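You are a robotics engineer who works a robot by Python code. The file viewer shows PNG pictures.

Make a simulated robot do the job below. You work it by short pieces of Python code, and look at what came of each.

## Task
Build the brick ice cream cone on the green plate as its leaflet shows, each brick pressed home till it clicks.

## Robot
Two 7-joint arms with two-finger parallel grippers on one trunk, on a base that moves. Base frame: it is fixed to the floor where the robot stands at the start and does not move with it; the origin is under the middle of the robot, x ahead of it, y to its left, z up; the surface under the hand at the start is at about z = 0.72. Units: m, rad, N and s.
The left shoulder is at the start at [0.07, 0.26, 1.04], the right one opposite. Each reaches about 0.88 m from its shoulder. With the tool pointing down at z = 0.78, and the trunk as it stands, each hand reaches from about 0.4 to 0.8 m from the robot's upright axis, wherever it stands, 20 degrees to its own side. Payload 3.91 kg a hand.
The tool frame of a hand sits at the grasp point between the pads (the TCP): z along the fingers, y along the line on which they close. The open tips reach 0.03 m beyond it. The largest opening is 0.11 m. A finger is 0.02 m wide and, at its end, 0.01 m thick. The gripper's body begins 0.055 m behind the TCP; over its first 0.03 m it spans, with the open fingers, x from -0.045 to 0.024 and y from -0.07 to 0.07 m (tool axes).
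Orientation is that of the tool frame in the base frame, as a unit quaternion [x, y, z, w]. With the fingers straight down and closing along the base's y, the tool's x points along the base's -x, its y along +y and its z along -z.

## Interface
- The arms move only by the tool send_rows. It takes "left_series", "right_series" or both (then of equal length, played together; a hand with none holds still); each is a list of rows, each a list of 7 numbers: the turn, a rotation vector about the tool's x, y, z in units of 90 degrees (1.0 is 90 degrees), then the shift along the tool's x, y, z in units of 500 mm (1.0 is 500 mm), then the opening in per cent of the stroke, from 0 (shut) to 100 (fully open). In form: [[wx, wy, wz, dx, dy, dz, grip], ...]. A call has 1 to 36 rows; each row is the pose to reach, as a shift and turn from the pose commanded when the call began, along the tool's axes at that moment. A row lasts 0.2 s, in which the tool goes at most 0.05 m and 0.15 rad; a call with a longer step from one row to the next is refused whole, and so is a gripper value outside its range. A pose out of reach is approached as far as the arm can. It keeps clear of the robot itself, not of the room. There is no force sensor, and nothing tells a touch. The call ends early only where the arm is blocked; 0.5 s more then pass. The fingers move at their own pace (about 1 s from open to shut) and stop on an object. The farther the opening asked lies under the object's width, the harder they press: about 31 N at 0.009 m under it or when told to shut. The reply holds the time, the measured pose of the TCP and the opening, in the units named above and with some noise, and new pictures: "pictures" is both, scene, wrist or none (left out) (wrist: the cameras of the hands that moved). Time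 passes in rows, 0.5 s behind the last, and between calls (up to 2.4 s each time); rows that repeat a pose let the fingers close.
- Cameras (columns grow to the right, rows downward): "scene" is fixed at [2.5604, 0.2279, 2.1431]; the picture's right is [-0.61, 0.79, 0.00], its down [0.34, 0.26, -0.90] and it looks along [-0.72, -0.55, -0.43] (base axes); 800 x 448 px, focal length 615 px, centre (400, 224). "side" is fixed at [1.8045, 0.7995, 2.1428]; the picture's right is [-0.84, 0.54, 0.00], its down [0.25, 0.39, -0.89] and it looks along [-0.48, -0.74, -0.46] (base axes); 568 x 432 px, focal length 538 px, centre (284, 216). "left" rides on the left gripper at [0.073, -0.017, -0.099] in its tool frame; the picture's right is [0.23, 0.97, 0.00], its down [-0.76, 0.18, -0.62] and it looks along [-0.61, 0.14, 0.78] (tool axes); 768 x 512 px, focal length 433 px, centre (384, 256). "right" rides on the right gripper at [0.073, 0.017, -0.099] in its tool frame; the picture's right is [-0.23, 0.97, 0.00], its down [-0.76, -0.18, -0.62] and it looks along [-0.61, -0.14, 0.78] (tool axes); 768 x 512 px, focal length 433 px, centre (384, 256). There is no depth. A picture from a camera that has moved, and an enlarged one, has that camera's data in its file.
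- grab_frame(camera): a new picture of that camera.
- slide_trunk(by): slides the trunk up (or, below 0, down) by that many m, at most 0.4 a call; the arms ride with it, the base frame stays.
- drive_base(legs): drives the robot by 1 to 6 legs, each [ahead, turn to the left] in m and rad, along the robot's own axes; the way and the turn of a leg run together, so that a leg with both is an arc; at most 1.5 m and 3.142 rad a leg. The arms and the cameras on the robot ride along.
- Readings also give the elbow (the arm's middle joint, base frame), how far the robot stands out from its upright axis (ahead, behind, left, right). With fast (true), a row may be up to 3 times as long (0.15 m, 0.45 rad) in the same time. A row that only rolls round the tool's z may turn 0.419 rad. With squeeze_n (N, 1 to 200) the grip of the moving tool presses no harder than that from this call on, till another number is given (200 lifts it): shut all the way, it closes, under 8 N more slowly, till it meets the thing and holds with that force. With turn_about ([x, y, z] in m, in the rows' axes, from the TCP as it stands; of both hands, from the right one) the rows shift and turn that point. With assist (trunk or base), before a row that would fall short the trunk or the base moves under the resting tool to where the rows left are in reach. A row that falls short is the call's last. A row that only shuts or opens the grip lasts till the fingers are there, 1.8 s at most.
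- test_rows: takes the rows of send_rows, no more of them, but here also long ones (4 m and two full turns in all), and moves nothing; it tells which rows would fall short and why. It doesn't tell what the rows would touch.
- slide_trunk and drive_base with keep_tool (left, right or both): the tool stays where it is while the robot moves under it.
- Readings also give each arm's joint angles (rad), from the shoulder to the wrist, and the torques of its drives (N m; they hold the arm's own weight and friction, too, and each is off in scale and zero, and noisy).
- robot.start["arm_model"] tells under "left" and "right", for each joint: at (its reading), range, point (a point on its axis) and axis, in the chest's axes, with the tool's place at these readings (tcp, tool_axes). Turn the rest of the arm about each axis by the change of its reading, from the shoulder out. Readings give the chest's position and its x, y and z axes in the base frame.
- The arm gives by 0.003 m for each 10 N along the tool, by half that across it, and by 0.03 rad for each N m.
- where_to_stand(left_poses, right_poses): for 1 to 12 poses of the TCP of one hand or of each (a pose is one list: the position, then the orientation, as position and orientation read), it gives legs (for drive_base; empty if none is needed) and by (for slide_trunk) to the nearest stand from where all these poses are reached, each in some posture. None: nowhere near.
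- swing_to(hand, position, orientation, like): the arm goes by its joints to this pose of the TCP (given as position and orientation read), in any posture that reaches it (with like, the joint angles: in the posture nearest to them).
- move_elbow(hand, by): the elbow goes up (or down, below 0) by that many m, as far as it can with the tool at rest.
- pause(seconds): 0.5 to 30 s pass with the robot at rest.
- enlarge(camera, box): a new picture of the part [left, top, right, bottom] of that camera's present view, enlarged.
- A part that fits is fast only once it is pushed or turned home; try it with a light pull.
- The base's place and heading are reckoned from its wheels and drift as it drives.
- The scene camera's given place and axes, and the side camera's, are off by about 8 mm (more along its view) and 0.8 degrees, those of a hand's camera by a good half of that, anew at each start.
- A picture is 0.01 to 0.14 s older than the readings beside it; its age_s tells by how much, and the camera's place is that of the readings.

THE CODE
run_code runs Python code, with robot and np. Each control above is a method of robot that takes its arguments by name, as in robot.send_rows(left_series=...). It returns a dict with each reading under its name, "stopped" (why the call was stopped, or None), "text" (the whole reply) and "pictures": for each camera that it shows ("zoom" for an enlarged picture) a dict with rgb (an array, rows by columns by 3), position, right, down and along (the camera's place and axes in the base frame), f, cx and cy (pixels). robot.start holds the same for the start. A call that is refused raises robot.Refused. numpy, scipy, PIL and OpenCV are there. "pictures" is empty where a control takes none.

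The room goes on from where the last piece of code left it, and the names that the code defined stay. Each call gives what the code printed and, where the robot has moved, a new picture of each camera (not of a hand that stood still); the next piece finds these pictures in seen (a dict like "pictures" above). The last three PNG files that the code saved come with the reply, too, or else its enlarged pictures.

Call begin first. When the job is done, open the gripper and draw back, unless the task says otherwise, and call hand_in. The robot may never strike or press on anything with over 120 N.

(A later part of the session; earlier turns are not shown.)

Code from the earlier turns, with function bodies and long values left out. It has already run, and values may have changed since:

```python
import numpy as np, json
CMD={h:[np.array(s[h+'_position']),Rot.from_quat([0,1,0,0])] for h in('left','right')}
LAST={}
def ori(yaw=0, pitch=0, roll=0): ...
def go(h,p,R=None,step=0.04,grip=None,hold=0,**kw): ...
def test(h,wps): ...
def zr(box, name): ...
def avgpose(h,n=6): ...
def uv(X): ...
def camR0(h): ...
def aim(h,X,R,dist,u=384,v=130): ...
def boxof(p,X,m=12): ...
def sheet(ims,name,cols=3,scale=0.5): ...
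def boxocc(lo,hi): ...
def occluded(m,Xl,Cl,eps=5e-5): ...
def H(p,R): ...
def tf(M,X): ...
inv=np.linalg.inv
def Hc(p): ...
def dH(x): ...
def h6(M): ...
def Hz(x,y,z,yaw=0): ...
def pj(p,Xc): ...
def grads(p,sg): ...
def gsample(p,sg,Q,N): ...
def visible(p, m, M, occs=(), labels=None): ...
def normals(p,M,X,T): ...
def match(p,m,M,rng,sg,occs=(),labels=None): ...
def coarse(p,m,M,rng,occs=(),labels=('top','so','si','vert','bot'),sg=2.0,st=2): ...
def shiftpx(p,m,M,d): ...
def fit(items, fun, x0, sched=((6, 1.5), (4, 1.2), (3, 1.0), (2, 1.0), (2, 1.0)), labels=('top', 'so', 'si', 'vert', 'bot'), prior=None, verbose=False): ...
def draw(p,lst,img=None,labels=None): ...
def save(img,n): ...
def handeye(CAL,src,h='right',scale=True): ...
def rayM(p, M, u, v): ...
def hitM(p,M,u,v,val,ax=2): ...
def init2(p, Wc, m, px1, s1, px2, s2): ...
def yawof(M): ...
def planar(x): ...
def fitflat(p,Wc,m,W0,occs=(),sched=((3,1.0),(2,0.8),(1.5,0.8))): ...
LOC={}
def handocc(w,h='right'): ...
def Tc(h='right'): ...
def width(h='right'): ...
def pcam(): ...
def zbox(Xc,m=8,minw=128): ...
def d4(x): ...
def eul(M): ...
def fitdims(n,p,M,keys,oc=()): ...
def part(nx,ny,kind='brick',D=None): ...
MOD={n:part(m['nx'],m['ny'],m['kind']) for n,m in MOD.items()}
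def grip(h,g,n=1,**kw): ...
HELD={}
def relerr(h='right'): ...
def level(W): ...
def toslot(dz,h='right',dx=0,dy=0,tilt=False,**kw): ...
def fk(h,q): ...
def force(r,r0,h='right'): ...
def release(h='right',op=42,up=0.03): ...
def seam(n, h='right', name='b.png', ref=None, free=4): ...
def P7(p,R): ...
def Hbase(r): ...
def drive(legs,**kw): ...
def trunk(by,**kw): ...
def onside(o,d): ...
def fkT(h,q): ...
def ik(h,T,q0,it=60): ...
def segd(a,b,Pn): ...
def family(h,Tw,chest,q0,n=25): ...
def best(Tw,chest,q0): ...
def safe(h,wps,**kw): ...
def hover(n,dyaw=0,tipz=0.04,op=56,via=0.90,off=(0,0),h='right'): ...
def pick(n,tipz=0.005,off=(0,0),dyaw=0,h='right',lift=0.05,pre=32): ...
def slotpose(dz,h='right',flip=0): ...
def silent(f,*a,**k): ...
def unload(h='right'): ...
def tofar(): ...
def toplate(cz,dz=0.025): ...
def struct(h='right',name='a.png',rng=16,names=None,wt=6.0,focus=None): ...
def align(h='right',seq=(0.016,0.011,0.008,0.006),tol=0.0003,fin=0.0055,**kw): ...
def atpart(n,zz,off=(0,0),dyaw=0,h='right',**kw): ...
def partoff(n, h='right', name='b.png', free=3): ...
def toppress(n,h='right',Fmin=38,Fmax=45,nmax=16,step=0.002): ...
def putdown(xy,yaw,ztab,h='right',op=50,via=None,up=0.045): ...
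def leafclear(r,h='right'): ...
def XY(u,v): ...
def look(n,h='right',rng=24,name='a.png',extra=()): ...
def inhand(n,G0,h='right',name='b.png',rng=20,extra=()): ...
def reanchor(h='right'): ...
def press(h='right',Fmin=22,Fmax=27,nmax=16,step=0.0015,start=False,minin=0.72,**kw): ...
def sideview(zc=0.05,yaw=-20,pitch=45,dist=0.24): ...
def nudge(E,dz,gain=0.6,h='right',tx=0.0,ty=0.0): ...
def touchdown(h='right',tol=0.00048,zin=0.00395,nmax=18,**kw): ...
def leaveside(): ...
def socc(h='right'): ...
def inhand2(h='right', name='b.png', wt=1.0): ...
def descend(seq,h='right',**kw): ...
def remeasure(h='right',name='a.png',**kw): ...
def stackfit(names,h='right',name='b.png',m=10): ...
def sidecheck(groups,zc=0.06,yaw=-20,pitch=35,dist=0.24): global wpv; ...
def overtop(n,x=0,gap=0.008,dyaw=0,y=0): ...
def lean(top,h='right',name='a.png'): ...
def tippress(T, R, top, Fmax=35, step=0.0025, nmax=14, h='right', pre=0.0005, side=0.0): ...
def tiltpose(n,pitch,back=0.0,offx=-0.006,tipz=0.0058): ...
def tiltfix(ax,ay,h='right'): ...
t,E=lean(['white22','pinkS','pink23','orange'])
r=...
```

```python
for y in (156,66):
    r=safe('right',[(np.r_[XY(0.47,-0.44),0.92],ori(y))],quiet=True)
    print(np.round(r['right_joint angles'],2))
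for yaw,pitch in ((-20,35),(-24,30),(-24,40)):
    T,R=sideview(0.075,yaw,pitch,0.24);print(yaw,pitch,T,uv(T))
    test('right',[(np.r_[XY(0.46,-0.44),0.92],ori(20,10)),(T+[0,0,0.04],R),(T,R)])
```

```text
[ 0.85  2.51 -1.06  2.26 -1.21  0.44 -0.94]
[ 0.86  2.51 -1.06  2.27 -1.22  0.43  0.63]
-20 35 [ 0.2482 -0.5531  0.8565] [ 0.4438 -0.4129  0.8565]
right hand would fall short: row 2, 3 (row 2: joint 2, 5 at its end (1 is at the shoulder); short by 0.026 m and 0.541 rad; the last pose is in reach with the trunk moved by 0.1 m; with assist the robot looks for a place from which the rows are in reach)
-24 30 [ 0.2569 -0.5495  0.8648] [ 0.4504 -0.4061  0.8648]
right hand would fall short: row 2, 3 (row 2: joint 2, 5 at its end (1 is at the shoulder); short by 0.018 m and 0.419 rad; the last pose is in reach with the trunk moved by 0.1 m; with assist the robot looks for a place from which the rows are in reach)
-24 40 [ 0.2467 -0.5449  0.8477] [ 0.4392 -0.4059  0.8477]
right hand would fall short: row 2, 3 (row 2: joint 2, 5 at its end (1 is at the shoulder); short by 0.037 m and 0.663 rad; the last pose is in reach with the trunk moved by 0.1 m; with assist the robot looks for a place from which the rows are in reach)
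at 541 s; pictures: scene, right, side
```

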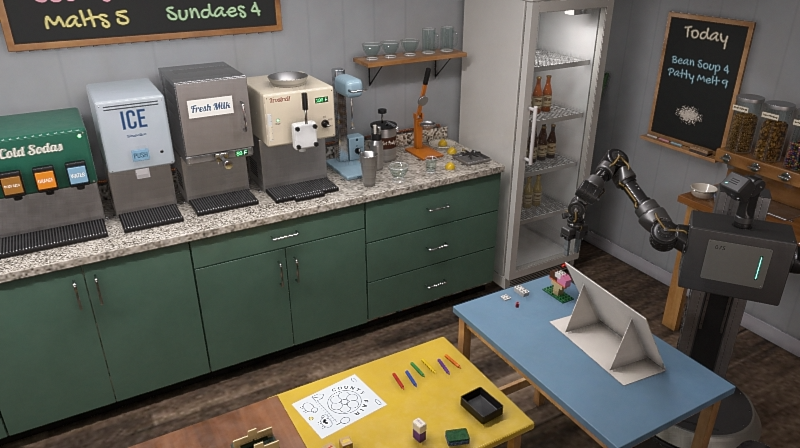

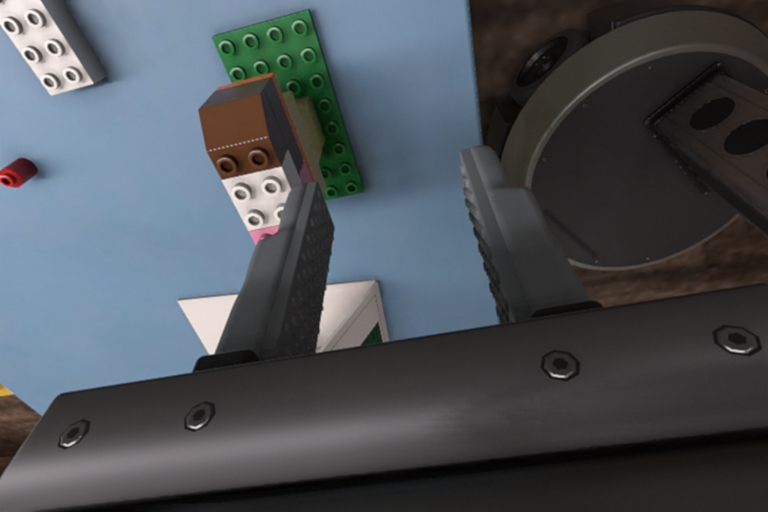

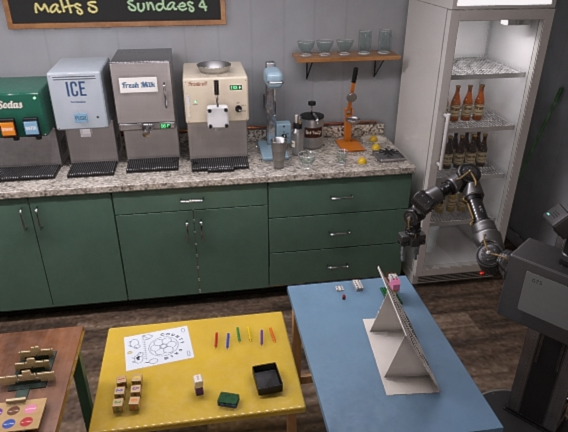

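```python
for yaw,pitch in ((-24,15),(-24,20),(0,20),(10,30),(20,30)):
    T,R=sideview(0.075,yaw,pitch,0.24);print(yaw,pitch,T,uv(T))
    test('right',[(np.r_[XY(0.46,-0.44),0.92],ori(20,10)),(T+[0,0,0.04],R),(T,R)])
for yaw,pitch in ((156,20),(156,30),(150,35),(145,40)):
    T,R=sideview(0.075,yaw,pitch,0.24);print(yaw,pitch,T,uv(T))
    test('right',[(np.r_[XY(0.56,-0.45),0.93],ori(140,0)),(T+[0,0,0.05],R),(T,R)])
```

```text
-24 15 [ 0.277  -0.5584  0.8862] [ 0.4724 -0.4065  0.8862]
every row is in reach
-24 20 [ 0.2698 -0.5552  0.8797] [ 0.4644 -0.4064  0.8797]
right hand would fall short: row 2, 3 (row 2: joint 2, 4 at its end (1 is at the shoulder); short by 0.004 m and 0.07 rad; the last pose is in reach with the trunk moved by -0.05 m; with assist the robot looks for a place from which the rows are in reach)
0 20 [ 0.2589 -0.5861  0.8797] [ 0.4664 -0.4391  0.8797]
every row is in reach
10 30 [ 0.2445 -0.6022  0.8648] [ 0.4594 -0.4596  0.8648]
right hand would fall short: row 2, 3 (row 2: joint 2, 5 at its end (1 is at the shoulder); short by 0.011 m and 0.192 rad; another posture of the arm reaches the last pose; with assist the robot looks for a place from which the rows are in reach)
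20 30 [ 0.2469 -0.6182  0.8648] [ 0.4679 -0.4733  0.8648]
right hand would fall short: row 2, 3 (row 2: joint 2, 5 at its end (1 is at the shoulder); short by 0.008 m and 0.087 rad; another posture of the arm reaches the last pose; with assist the robot looks for a place from which the rows are in reach)
156 20 [ 0.4042 -0.6374  0.8797] [ 0.6202 -0.4298  0.8797]
every row is in reach
156 30 [ 0.417  -0.6431  0.8648] [ 0.6342 -0.4301  0.8648]
every row is in reach
150 35 [ 0.4169 -0.6542  0.8565] [ 0.6384 -0.4404  0.8565]
every row is in reach
145 40 [ 0.4158 -0.664   0.8477] [ 0.6413 -0.4497  0.8477]
every row is in reach
at 541 s; pictures: scene, side
```

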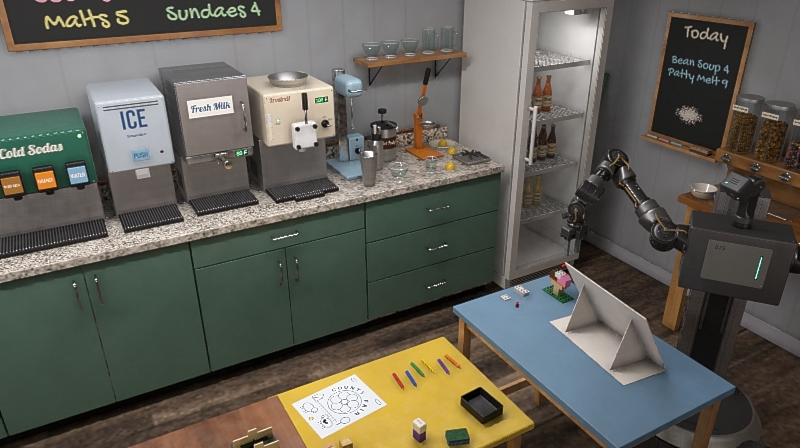

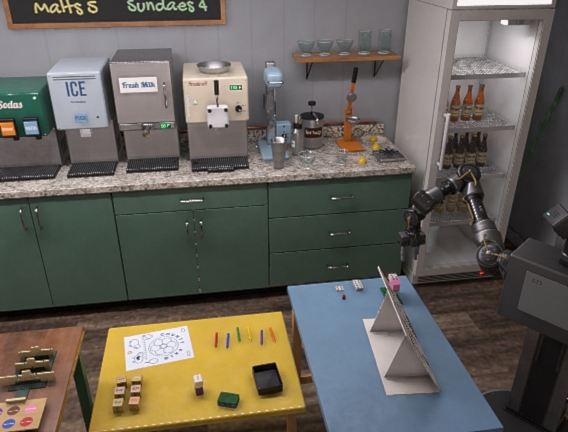

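```python
r=safe('right',[(np.r_[XY(0.56,-0.45),0.93],ori(140,0))],grip=100,quiet=True);print(leafclear(r))
T,R=sideview(0.075,150,30,0.24)
r=safe('right',[(np.r_[XY(0.62,-0.45),0.925],ori(148,15))],quiet=True);print(leafclear(r))
assert leafclear(r).min()>0.11
r=safe('right',[(T+[0,0,0.03],R)],quiet=True);print(leafclear(r))
assert leafclear(r).min()>0.11
r=safe('right',[(T,R)],hold=2);print(leafclear(r),np.round(r['right_joint angles'],2))
struct(rng=24,wt=0,name='c.png')
stackfit(['plate','tanA','tanB','tan24','orange'],name='a.png')
stackfit(['orange','brown23','pink23','white22','brownS','pinkS'],name='b.png')
```

```text
[0.393 0.245 0.191]
[0.357 0.214 0.177]
[0.28  0.183 0.165]
right t=546.8 pos [ 0.4116 -0.6492  0.8683] err(mm) [-0.0928  2.0111  3.4501] rot err(deg) [-0.22 -0.06 -0.3 ] w 0.1096 stopped None
[0.271 0.171 0.168] [-0.45  2.18 -0.6   1.37 -1.17  1.05 -1.17]
 struct: shift [ 2. -2.] {'n': 3226, 'inl': 0.75, 'mad': 0.57} at [ 0.3373 -0.5974  0.7169] eul [-0.11  0.44 66.38]
{'n': 2003, 'inl': 0.87, 'mad': 0.43} (dx mm, dz mm, lean deg) vs plate {'tanA': (-0.13, 0.09, 0.52), 'tanB': (0.0, 0.05, 0.58), 'tan24': (0.13, 0.43, 0.78), 'orange': (0.37, 0.44, 0.77)}
{'n': 1505, 'inl': 0.76, 'mad': 0.52} (dx mm, dz mm, lean deg) vs orange {'brown23': (0.02, -0.14, 0.08), 'pink23': (-0.53, -0.16, 0.09), 'white22': (-0.46, -0.4, 0.11), 'brownS': (0.03, -0.29, 0.33), 'pinkS': (-0.48, -0.37, -0.68)}
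at 547 s; pictures: scene, right, side, c.png, a.png, b.png
```

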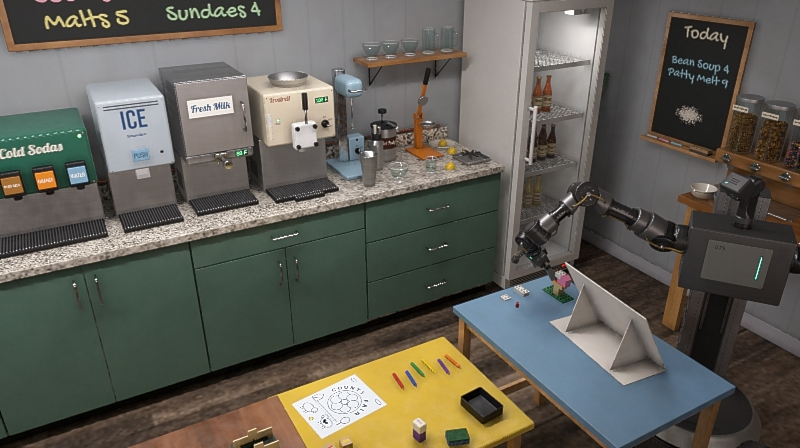

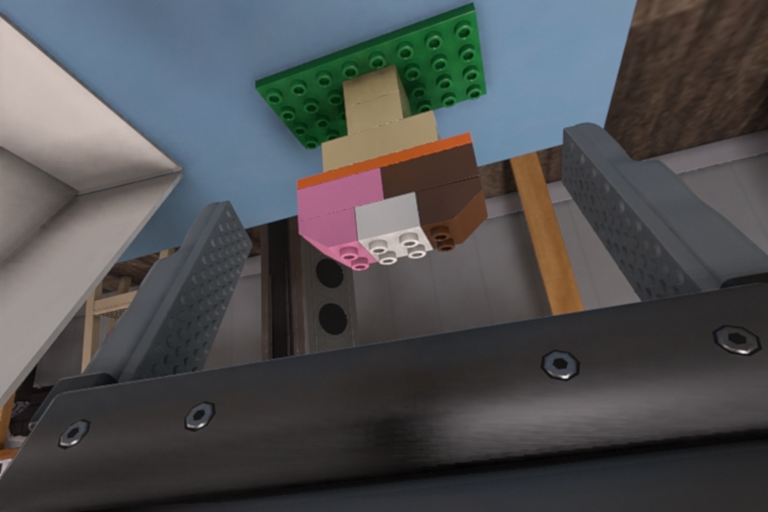

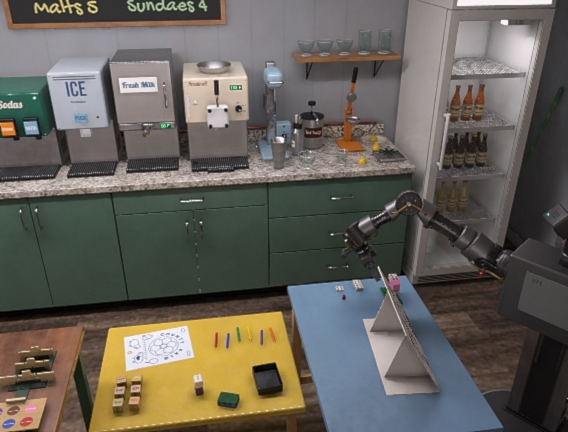

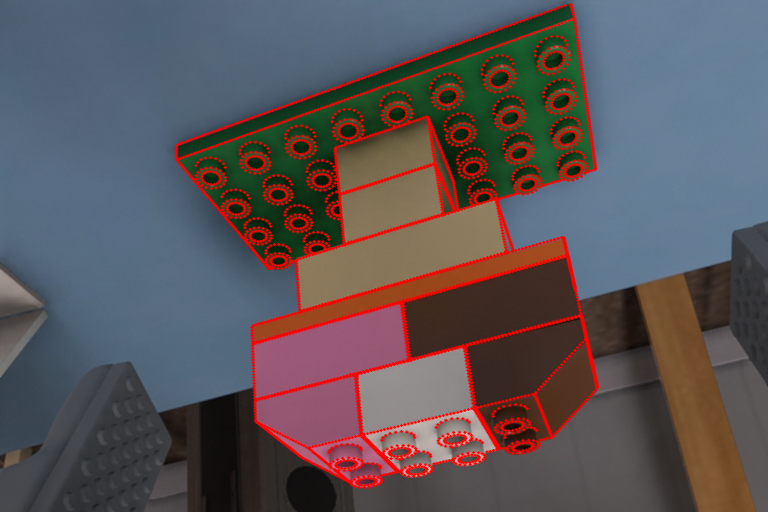

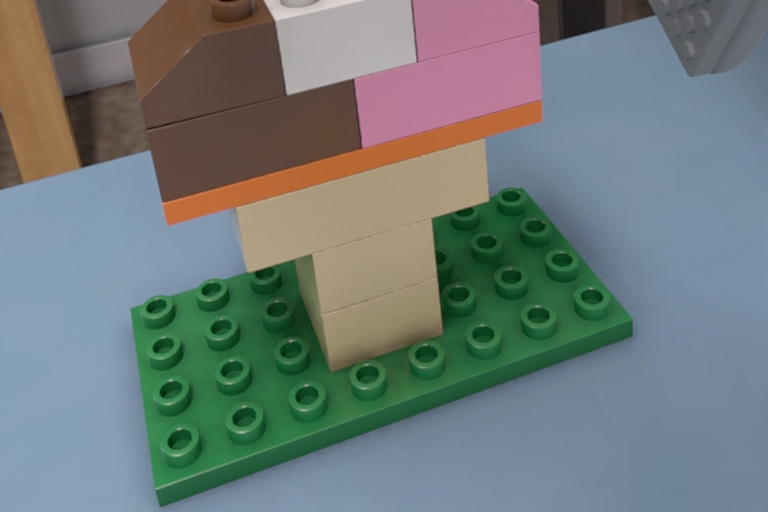

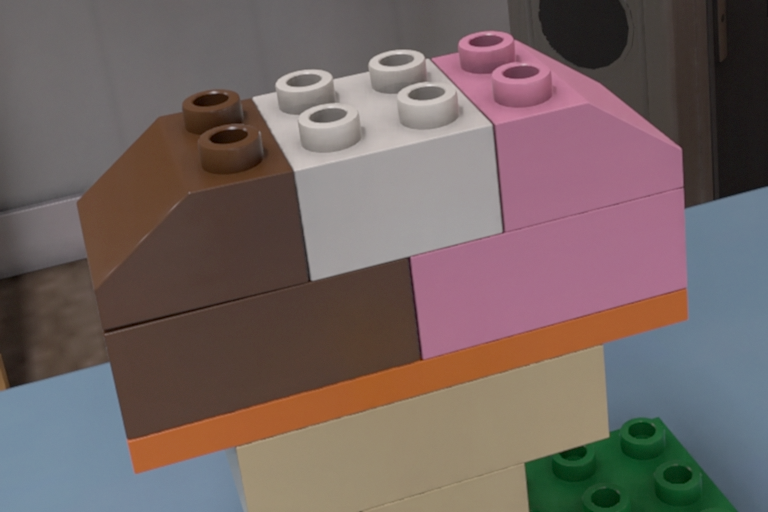

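```python
X=MOD['pinkS']['X'];print('slope front height',X[np.abs(X[:,0]-X[:,0].max())<1e-4][:,2].max(),X[:,0].max())
hf=X[np.abs(X[:,0]-X[:,0].max())<1e-4][:,2].max()
def spanpose(w,gap,x=0):
    zs=0.0896+0.0192-(w/2-0.032)/0.016*(0.0192-hf)
    c=tf(LOC['plate'],[[x,0,zs]])[0];R=ori(yawof(LOC['plate'])+90)
    return c+[0,0,0.03015+gap]-R.apply([0.001,0.00015,0]),R
T,R=spanpose(0.076,0.025)
r=safe('right',[(CMD['right'][0]+[0,0,0.04],CMD['right'][1]),(np.r_[XY(0.60,-0.43),0.91],ori(153,12)),(np.r_[T[:2],0.905],R),(T,R)],step=0.02,grip=69.5,hold=2)
print(leafclear(r))
struct(rng=24,wt=15)
T,R=spanpose(0.076,0.010);r=go('right',T,R,step=0.008,hold=2)
struct(rng=16,wt=15)
print((inv(LOC['plate'])@Tc())[:3,3]*1000)
```

```text
slope front height 0.0069 0.01575
right t=549.5 pos [ 0.335  -0.5953  0.8767] err(mm) [-1.5282  0.7569  0.5004] rot err(deg) [ 0.04 -0.36 -0.17] w 0.0765 stopped None
[0.393 0.21  0.16 ]
 struct: shift [-8. 12.] {'n': 2612, 'inl': 0.76, 'mad': 0.48} at [ 0.3365 -0.5957  0.7192] eul [ 0.14  0.57 65.96]
right t=550.3 pos [ 0.3357 -0.5939  0.8634] err(mm) [-0.6198  0.3761 -0.1512] rot err(deg) [-0.05 -0.22 -0.31] w 0.0765 stopped None
 struct: shift [-2.  2.] {'n': 2619, 'inl': 0.74, 'mad': 0.5} at [ 0.3364 -0.5951  0.7194] eul [ 0.12  0.56 66.06]
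[ -0.6675   0.6729 144.1923]
at 550 s; pictures: scene, right, side, a.png
```

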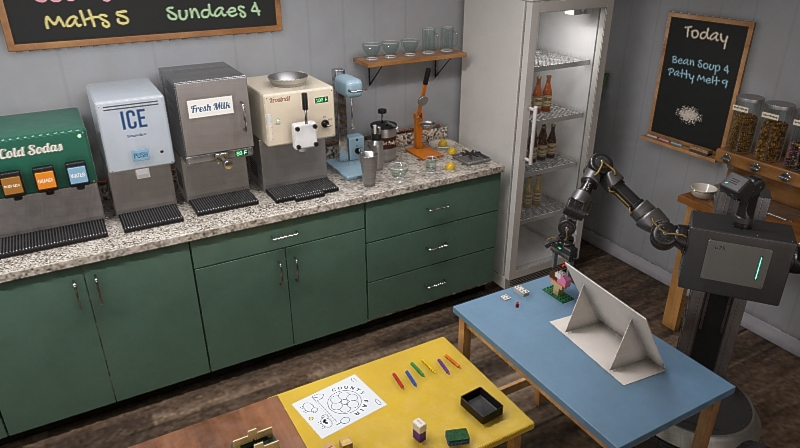

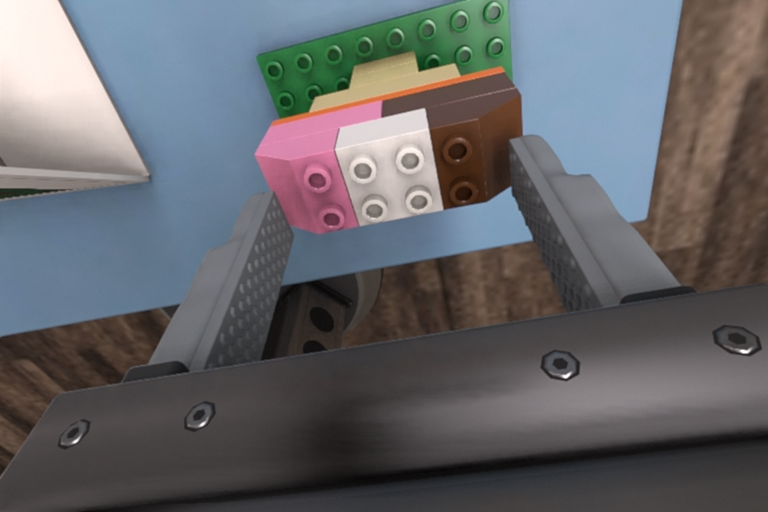

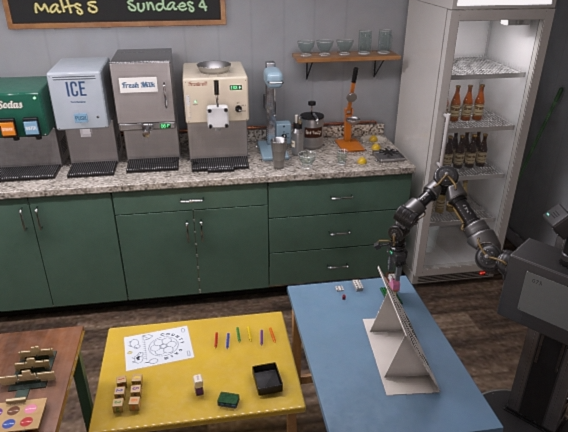

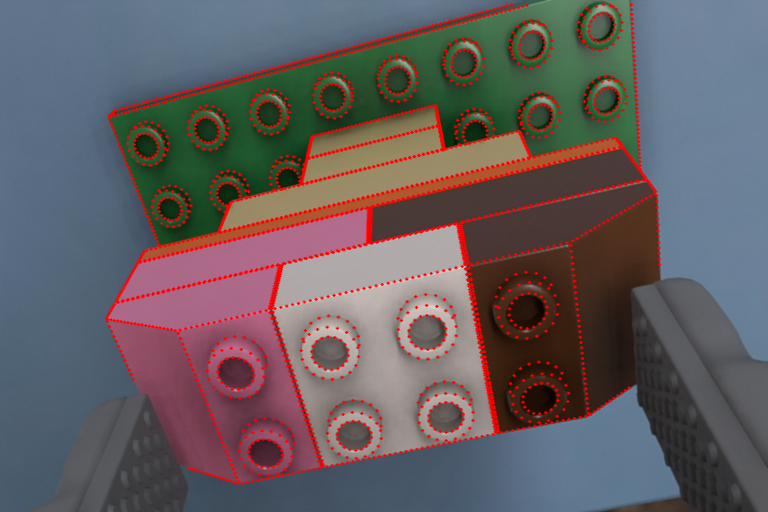

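```python
T,R=spanpose(0.0765,0.003);r=go('right',T,R,step=0.004,hold=2,quiet=True);struct(rng=10,wt=15,name=None)
print((inv(LOC['plate'])@Tc())[:3,3]*1000)
TOP=['brown23','pink23','white22','pinkS','brownS','orange']
print(lean(TOP)[0])
T,R=spanpose(0.0765,0.0)
E=tippress(T,R,TOP,Fmax=33,step=0.002,nmax=12,pre=0.001)
```

```text
struct: shift [-2. -2.] {'n': 2579, 'inl': 0.74, 'mad': 0.5} at [ 0.3369 -0.5952  0.7189] eul [ 0.08  0.58 66.14]
[ -0.3955   1.467  137.5656]
top vs plate mm [ 0.5   0.22 -0.08] deg [-0.21  0.52 -0.26] fit 0.92 0.77
F [ 0.1 -0.4  2.2] top vs plate mm [ 0.35  0.23 -0.06] deg [-0.23  0.42 -0.25] fit 0.93 0.76 w 0.077
F [ 1.2 -0.3  3.5] top vs plate mm [ 0.36  0.23 -0.1 ] deg [-0.22  0.35 -0.28] fit 0.94 0.76 w 0.077
F [-0.1  0.4 12.5] top vs plate mm [ 0.37  0.19 -0.16] deg [-0.19  0.3  -0.26] fit 0.93 0.75 w 0.0771
F [-0.1  0.6 15.9] top vs plate mm [ 0.45  0.24 -0.16] deg [-0.27  0.4  -0.26] fit 0.94 0.76 w 0.0772
F [ 0.3  0.5 20.5] top vs plate mm [ 0.38  0.24 -0.16] deg [-0.31  0.44 -0.25] fit 0.92 0.78 w 0.0776
F [ 0.6  0.7 25.8] top vs plate mm [ 0.4   0.23 -0.22] deg [-0.33  0.4  -0.26] fit 0.93 0.78 w 0.0778
F [ 1.6  0.5 28.2] top vs plate mm [ 0.36  0.31 -0.24] deg [-0.37  0.29 -0.28] fit 0.93 0.77 w 0.0779
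F [ 0.7  0.5 32.8] top vs plate mm [ 0.41  0.31 -0.24] deg [-0.37  0.3  -0.29] fit 0.93 0.79 w 0.0782
F [ 0.9  2.1 36.7] top vs plate mm [ 0.42  0.23 -0.22] deg [-0.29  0.3  -0.27] fit 0.93 0.78 w 0.0782
after: top vs plate mm [ 0.37  0.23 -0.13] deg [-0.25  0.36 -0.25] fit 0.93 0.81
at 557 s; pictures: scene, right, side, a.png
```

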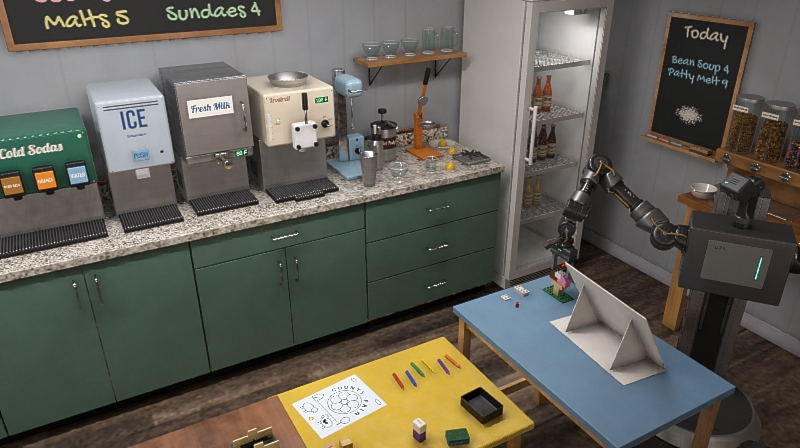

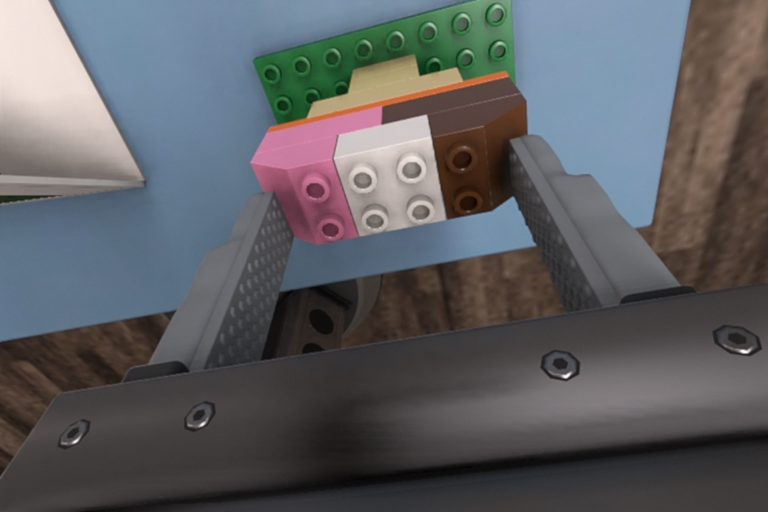

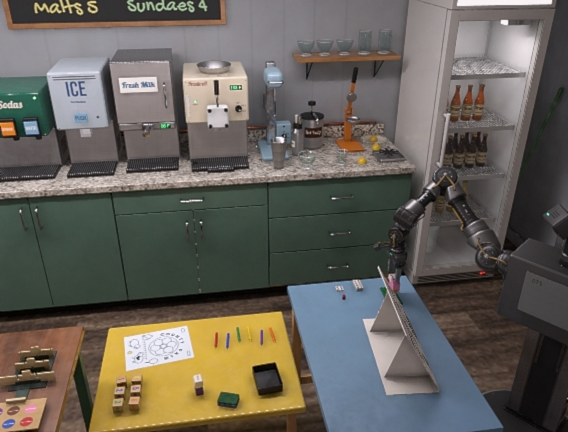

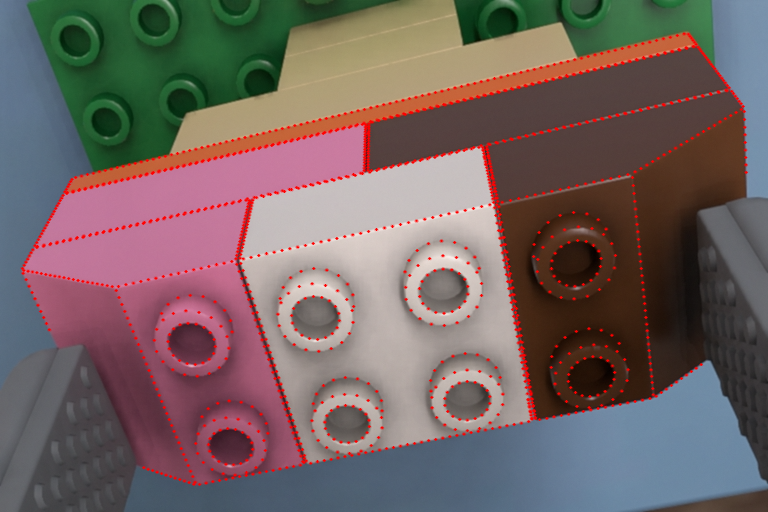

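```python
def farview(zc=0.075,yaw=150,pitch=30,dist=0.24,zup=0.905):
    T,R=sideview(zc,yaw,pitch,dist)
    r=safe('right',[(np.r_[CMD['right'][0][:2],zup],CMD['right'][1]),(np.r_[XY(0.61,-0.44),zup+0.01],ori(yaw,12))],step=0.02,quiet=True)
    r=safe('right',[(T+[0,0,0.03],R),(T,R)],hold=2,grip=100);print(leafclear(r))
    struct(rng=24,wt=0,name=None)
farview()
stackfit(['plate','tanA','tanB','tan24','orange'],name='a.png')
stackfit(['orange','brown23','pink23','white22','brownS','pinkS'],name='b.png')
```

```text
right t=560.9 pos [ 0.4109 -0.6518  0.8673] err(mm) [-0.458  -1.496   0.4318] rot err(deg) [-0.06 -0.18 -0.5 ] w 0.1096 stopped None
[0.269 0.171 0.166]
 struct: shift [2. 2.] {'n': 3120, 'inl': 0.8, 'mad': 0.49} at [ 0.3356 -0.5957  0.7195] eul [-0.01  0.46 66.48]
{'n': 2027, 'inl': 0.87, 'mad': 0.43} (dx mm, dz mm, lean deg) vs plate {'tanA': (-0.09, 0.02, 0.4), 'tanB': (0.14, 0.31, -0.09), 'tan24': (0.08, 0.37, 0.61), 'orange': (0.31, 0.39, 0.56)}
{'n': 1528, 'inl': 0.74, 'mad': 0.5} (dx mm, dz mm, lean deg) vs orange {'brown23': (0.0, -0.17, 0.05), 'pink23': (-0.6, -0.17, 0.14), 'white22': (-0.49, -0.44, 0.2), 'brownS': (0.07, -0.43, 0.06), 'pinkS': (-0.53, -0.47, -0.54)}
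at 561 s; pictures: scene, right, side, a.png, b.png
```

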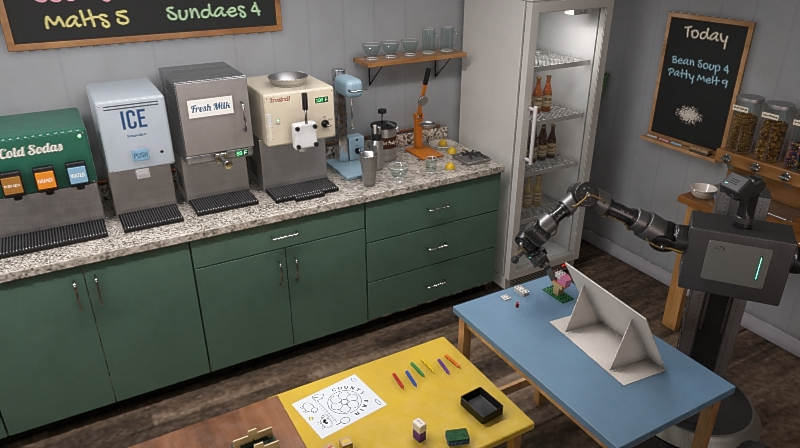

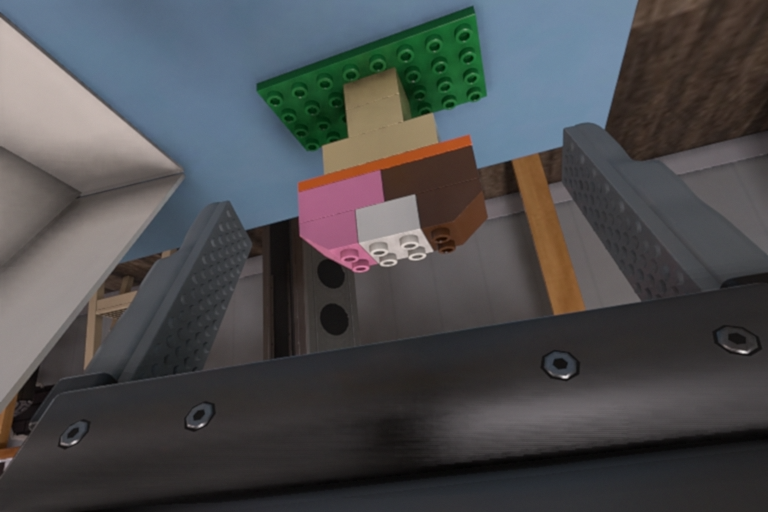

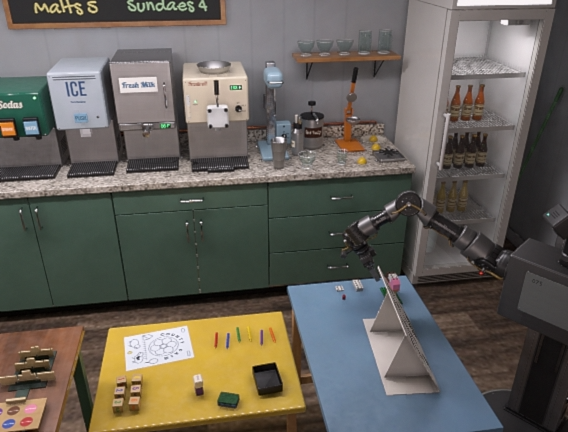

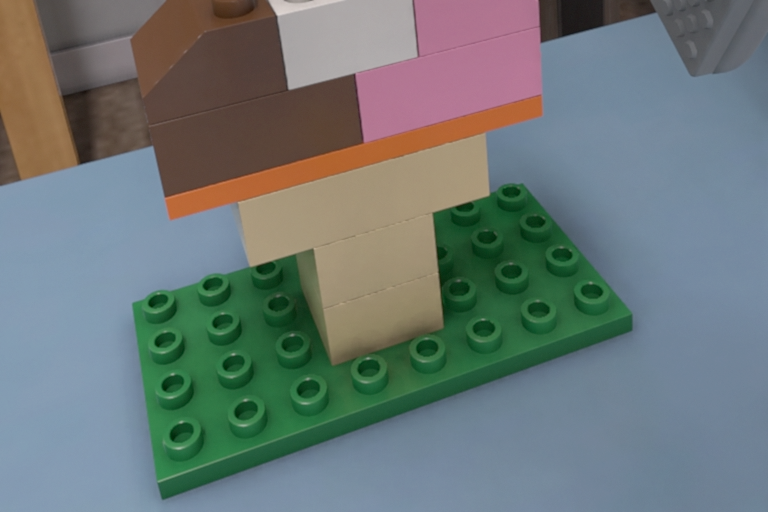

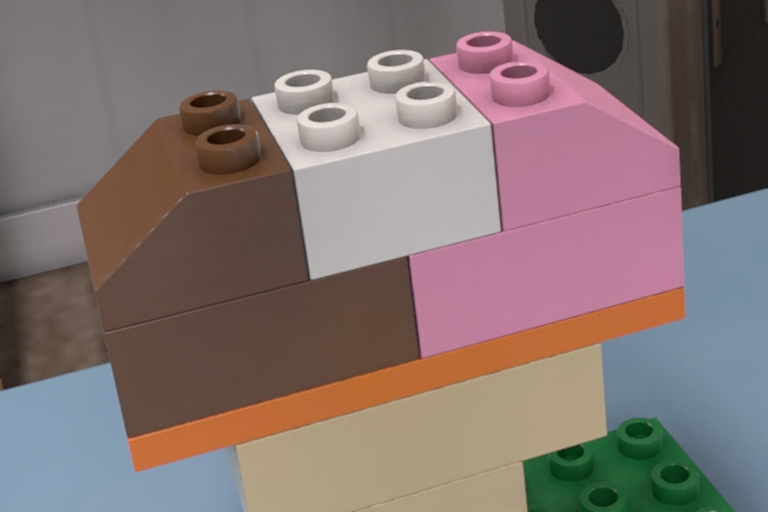

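```python
r=safe('right',[(CMD['right'][0]+[0,0,0.04],CMD['right'][1]),(np.r_[XY(0.65,-0.48),0.915],ori(130,5))],step=0.03,quiet=True)
r=hover('white24',0,tipz=0.045,op=52,via=0.90)
look('white24',rng=60)
print(leafclear(r))
```

```text
right t=566.6 pos [ 0.4128 -0.7287  0.7952] err(mm) [-0.942  -0.9713  1.7   ] rot err(deg) [-0.07 -0.32 -0.14] w 0.0576 stopped None
elbow [0.2214, -0.6082, 1.155] q [0.45, 1.958, -1.047, 1.464, -1.035, 0.405, 0.367]
white24 shift [-14.   4.] {'n': 633, 'inl': 0.89, 'mad': 0.39} at [ 0.4163 -0.7279  0.7183] yaw 66.28 moved mm [ 2.5535 -0.1934 -1.4743]
[0.334 0.229 0.23 ]
at 567 s; pictures: scene, right, side, a.png
```

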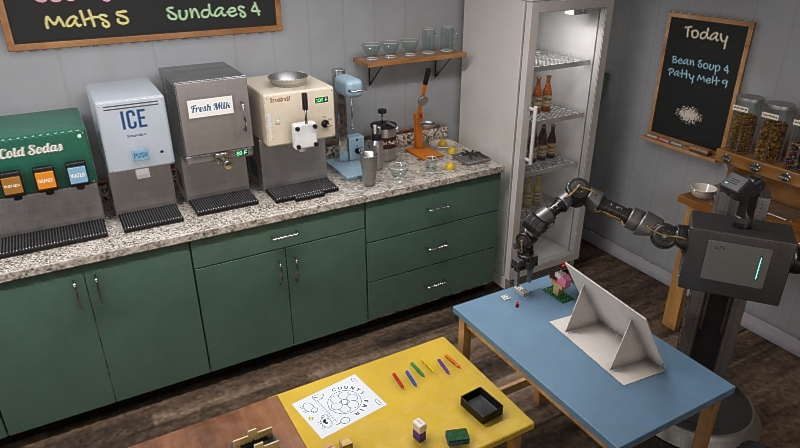

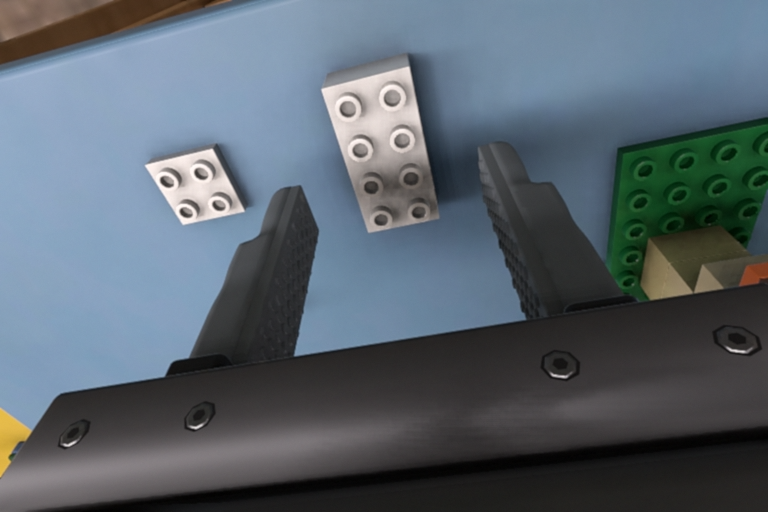

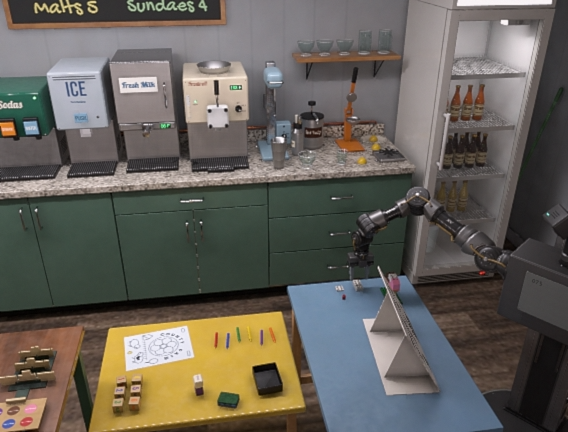

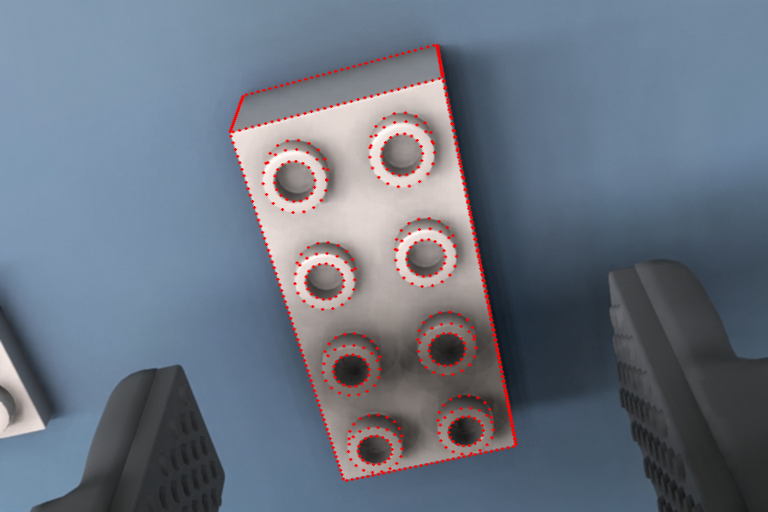

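```python
G=pick('white24',tipz=0.0045,lift=0.05)
```

```text
white24 shift [-2.  8.] {'n': 557, 'inl': 0.92, 'mad': 0.34} at [ 0.4173 -0.7269  0.718 ] yaw 66.73 moved mm [ 1.0415  1.0238 -0.3203]
white24 shift [ 2. -2.] {'n': 546, 'inl': 0.92, 'mad': 0.33} at [ 0.4171 -0.7269  0.7179] yaw 66.67 moved mm [-0.2808 -0.0188 -0.1498]
before closing, in tool mm [ 1.1282  0.2506 33.6498]
right t=570.1 pos [ 0.4176 -0.7284  0.7533] err(mm) [-0.1321 -2.4204  1.7946] rot err(deg) [ 0.19 -0.29 -0.56] w 0.0309 stopped None
right t=571.3 pos [ 0.417  -0.7272  0.8026] err(mm) [-0.7321 -1.2204  1.0946] rot err(deg) [ 0.19 -0.29 -0.56] w 0.0309 stopped None
white24 in hand: shift [0. 2.] {'n': 476, 'inl': 0.93, 'mad': 0.18} pos(tool) mm [ 1.0389  0.0388 33.3111] eul [ 0.2099  0.1787 -0.0616]
at 571 s; pictures: scene, right, side, a.png, b.png
```

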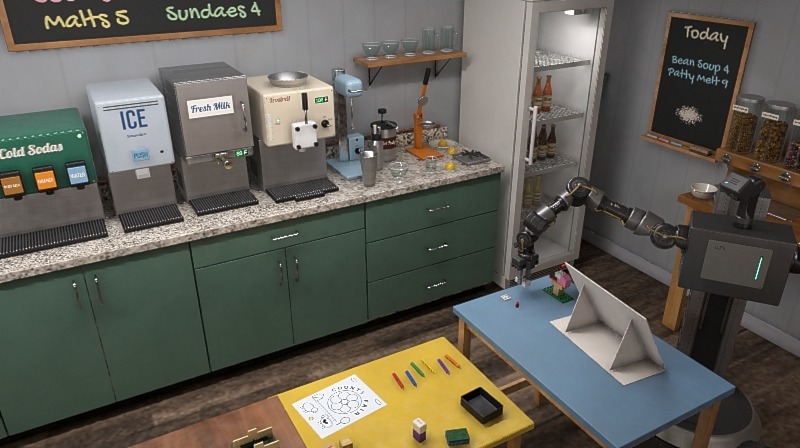

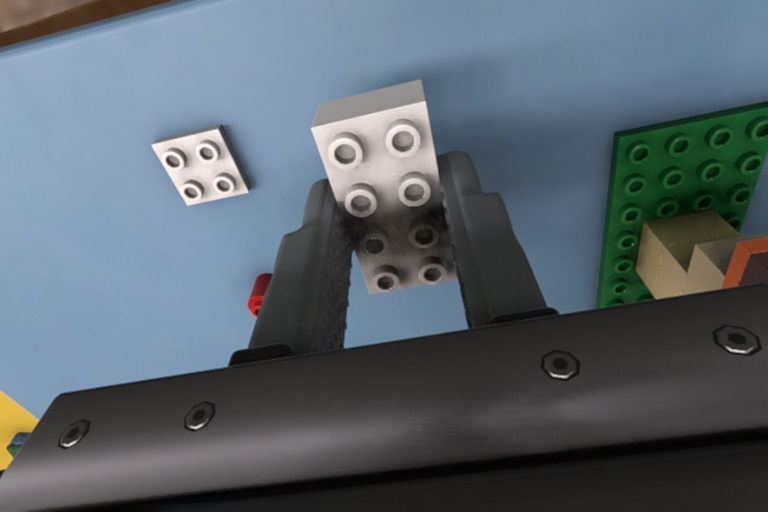

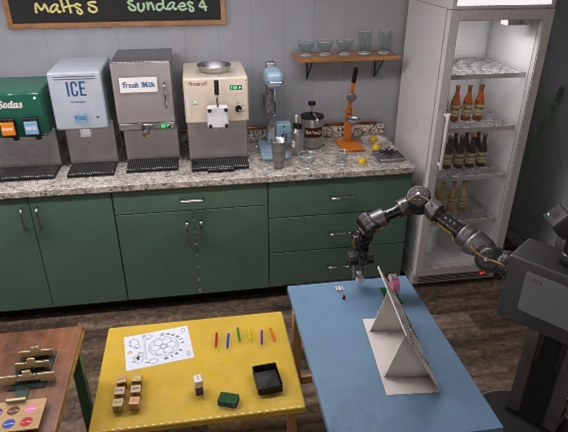

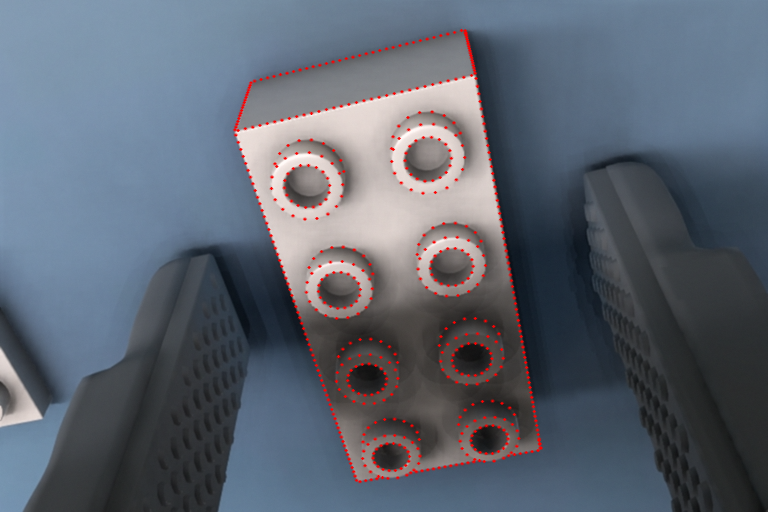

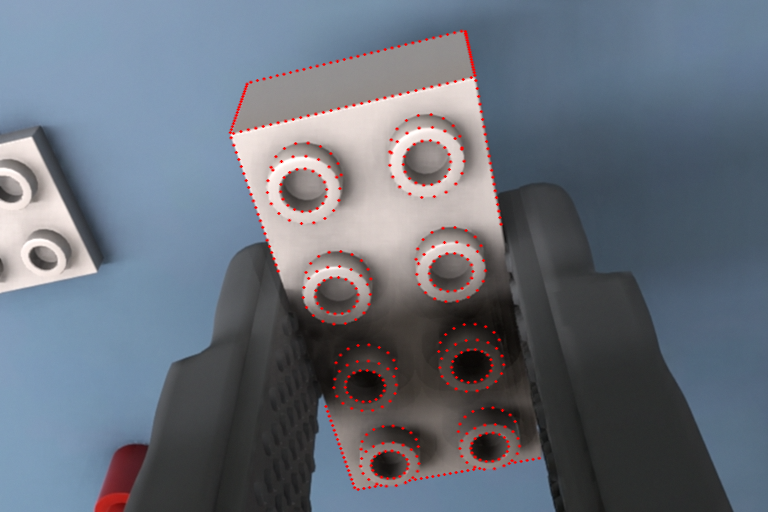

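```python
T,R=slotpose(0.03)
r=safe('right',[(np.r_[CMD['right'][0][:2],0.905],CMD['right'][1]),(np.r_[T[:2],0.905],R),(T,R)],step=0.03,hold=2)
print(leafclear(r))
G=inhand('white24',HELD['right'][1]);HELD['right']=('white24',G)
struct(rng=24,wt=15.0);E=relerr()
```

```text
right t=574.2 pos [ 0.3357 -0.5939  0.893 ] err(mm) [-0.3649  0.8372  1.4239] rot err(deg) [ 0.09 -0.35 -0.37] w 0.0309 stopped None
[0.395 0.216 0.161]
white24 in hand: shift [0. 0.] {'n': 477, 'inl': 0.94, 'mad': 0.26} pos(tool) mm [ 1.1603  0.1862 33.1991] eul [ 0.4853  0.3341 -0.0309]
 struct: shift [-8. -2.] {'n': 556, 'inl': 0.81, 'mad': 0.38} at [ 0.3366 -0.5966  0.7186] eul [ 0.03  0.65 66.  ]
 >> white24 vs slot: mm [-1.25  1.44 30.93] deg [ 0.45 -0.31  0.51]
at 574 s; pictures: scene, right, side, b.png, a.png
```

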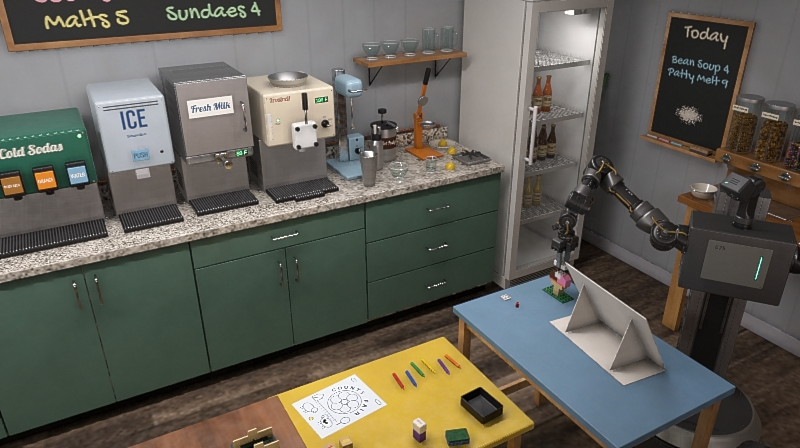

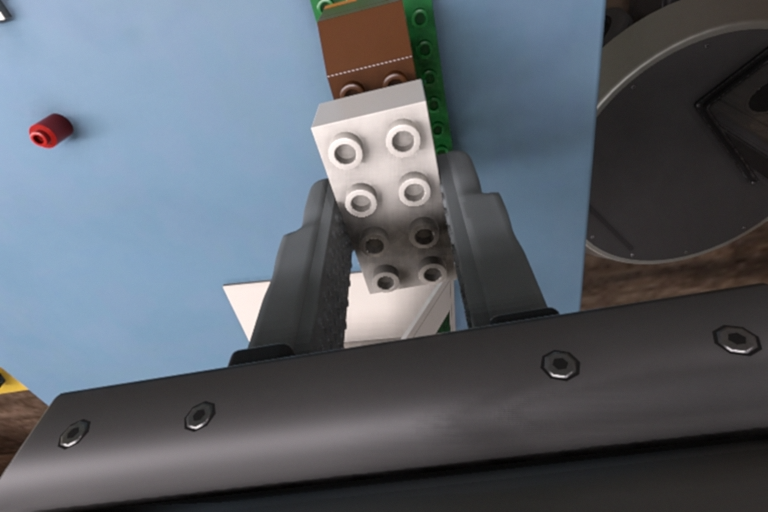

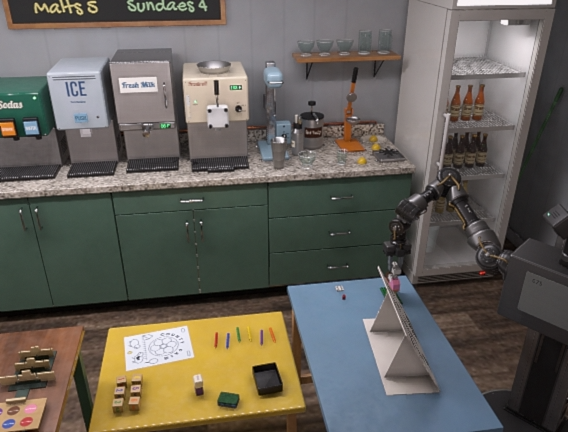

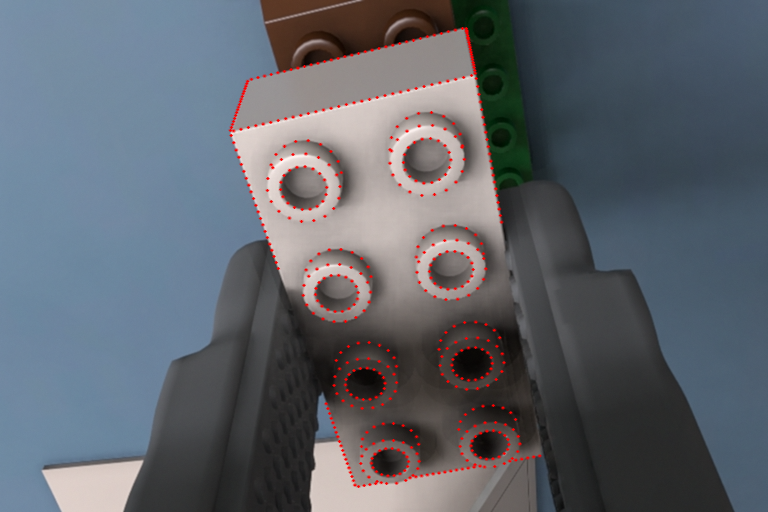

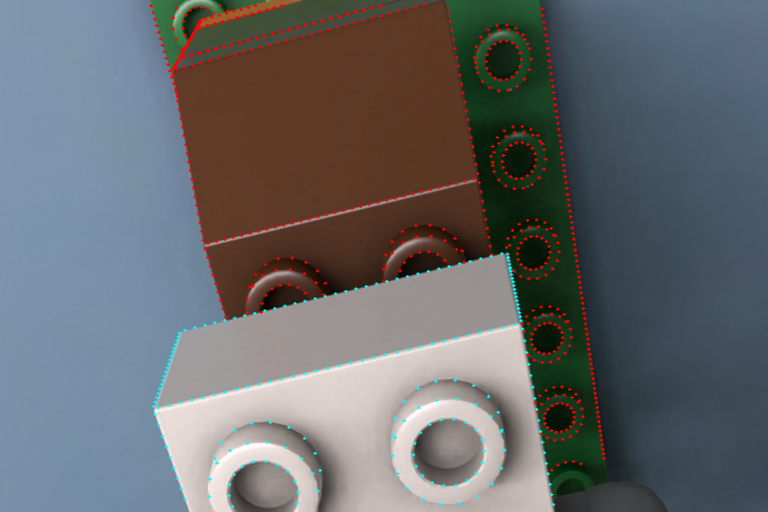

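```python
tiltfix(-0.25,0.1)
silent(struct,wt=15.0);relerr()
E=descend([(0.02,0),(0.013,0),(0.009,0),(0.0072,0),(0.006,0)],wt=15.0)
```

```text
>> white24 vs slot: mm [-1.66  0.83 30.21] deg [ 0.13 -0.1   0.51]
 struct: shift [0. 6.] {'n': 574, 'inl': 0.78, 'mad': 0.42}  >> white24 vs slot: mm [-1.26  0.34 20.28] deg [ 0.14 -0.08  0.01]
 struct: shift [ 0. -2.] {'n': 550, 'inl': 0.83, 'mad': 0.39}  >> white24 vs slot: mm [ 0.03 -0.02 12.69] deg [ 0.17 -0.13 -0.03]
 struct: shift [ 2. -2.] {'n': 579, 'inl': 0.81, 'mad': 0.41}  >> white24 vs slot: mm [-0.04 -0.3   9.59] deg [ 0.11 -0.1  -0.02]
 struct: shift [ 0. -2.] {'n': 548, 'inl': 0.8, 'mad': 0.41}  >> white24 vs slot: mm [ 0.23 -0.02  7.24] deg [ 0.09 -0.13 -0.01]
 struct: shift [ 0. -2.] {'n': 549, 'inl': 0.81, 'mad': 0.45}  >> white24 vs slot: mm [0.22 0.03 6.07] deg [ 0.13 -0.11 -0.  ]
at 578 s; pictures: scene, right, side, a.png
```

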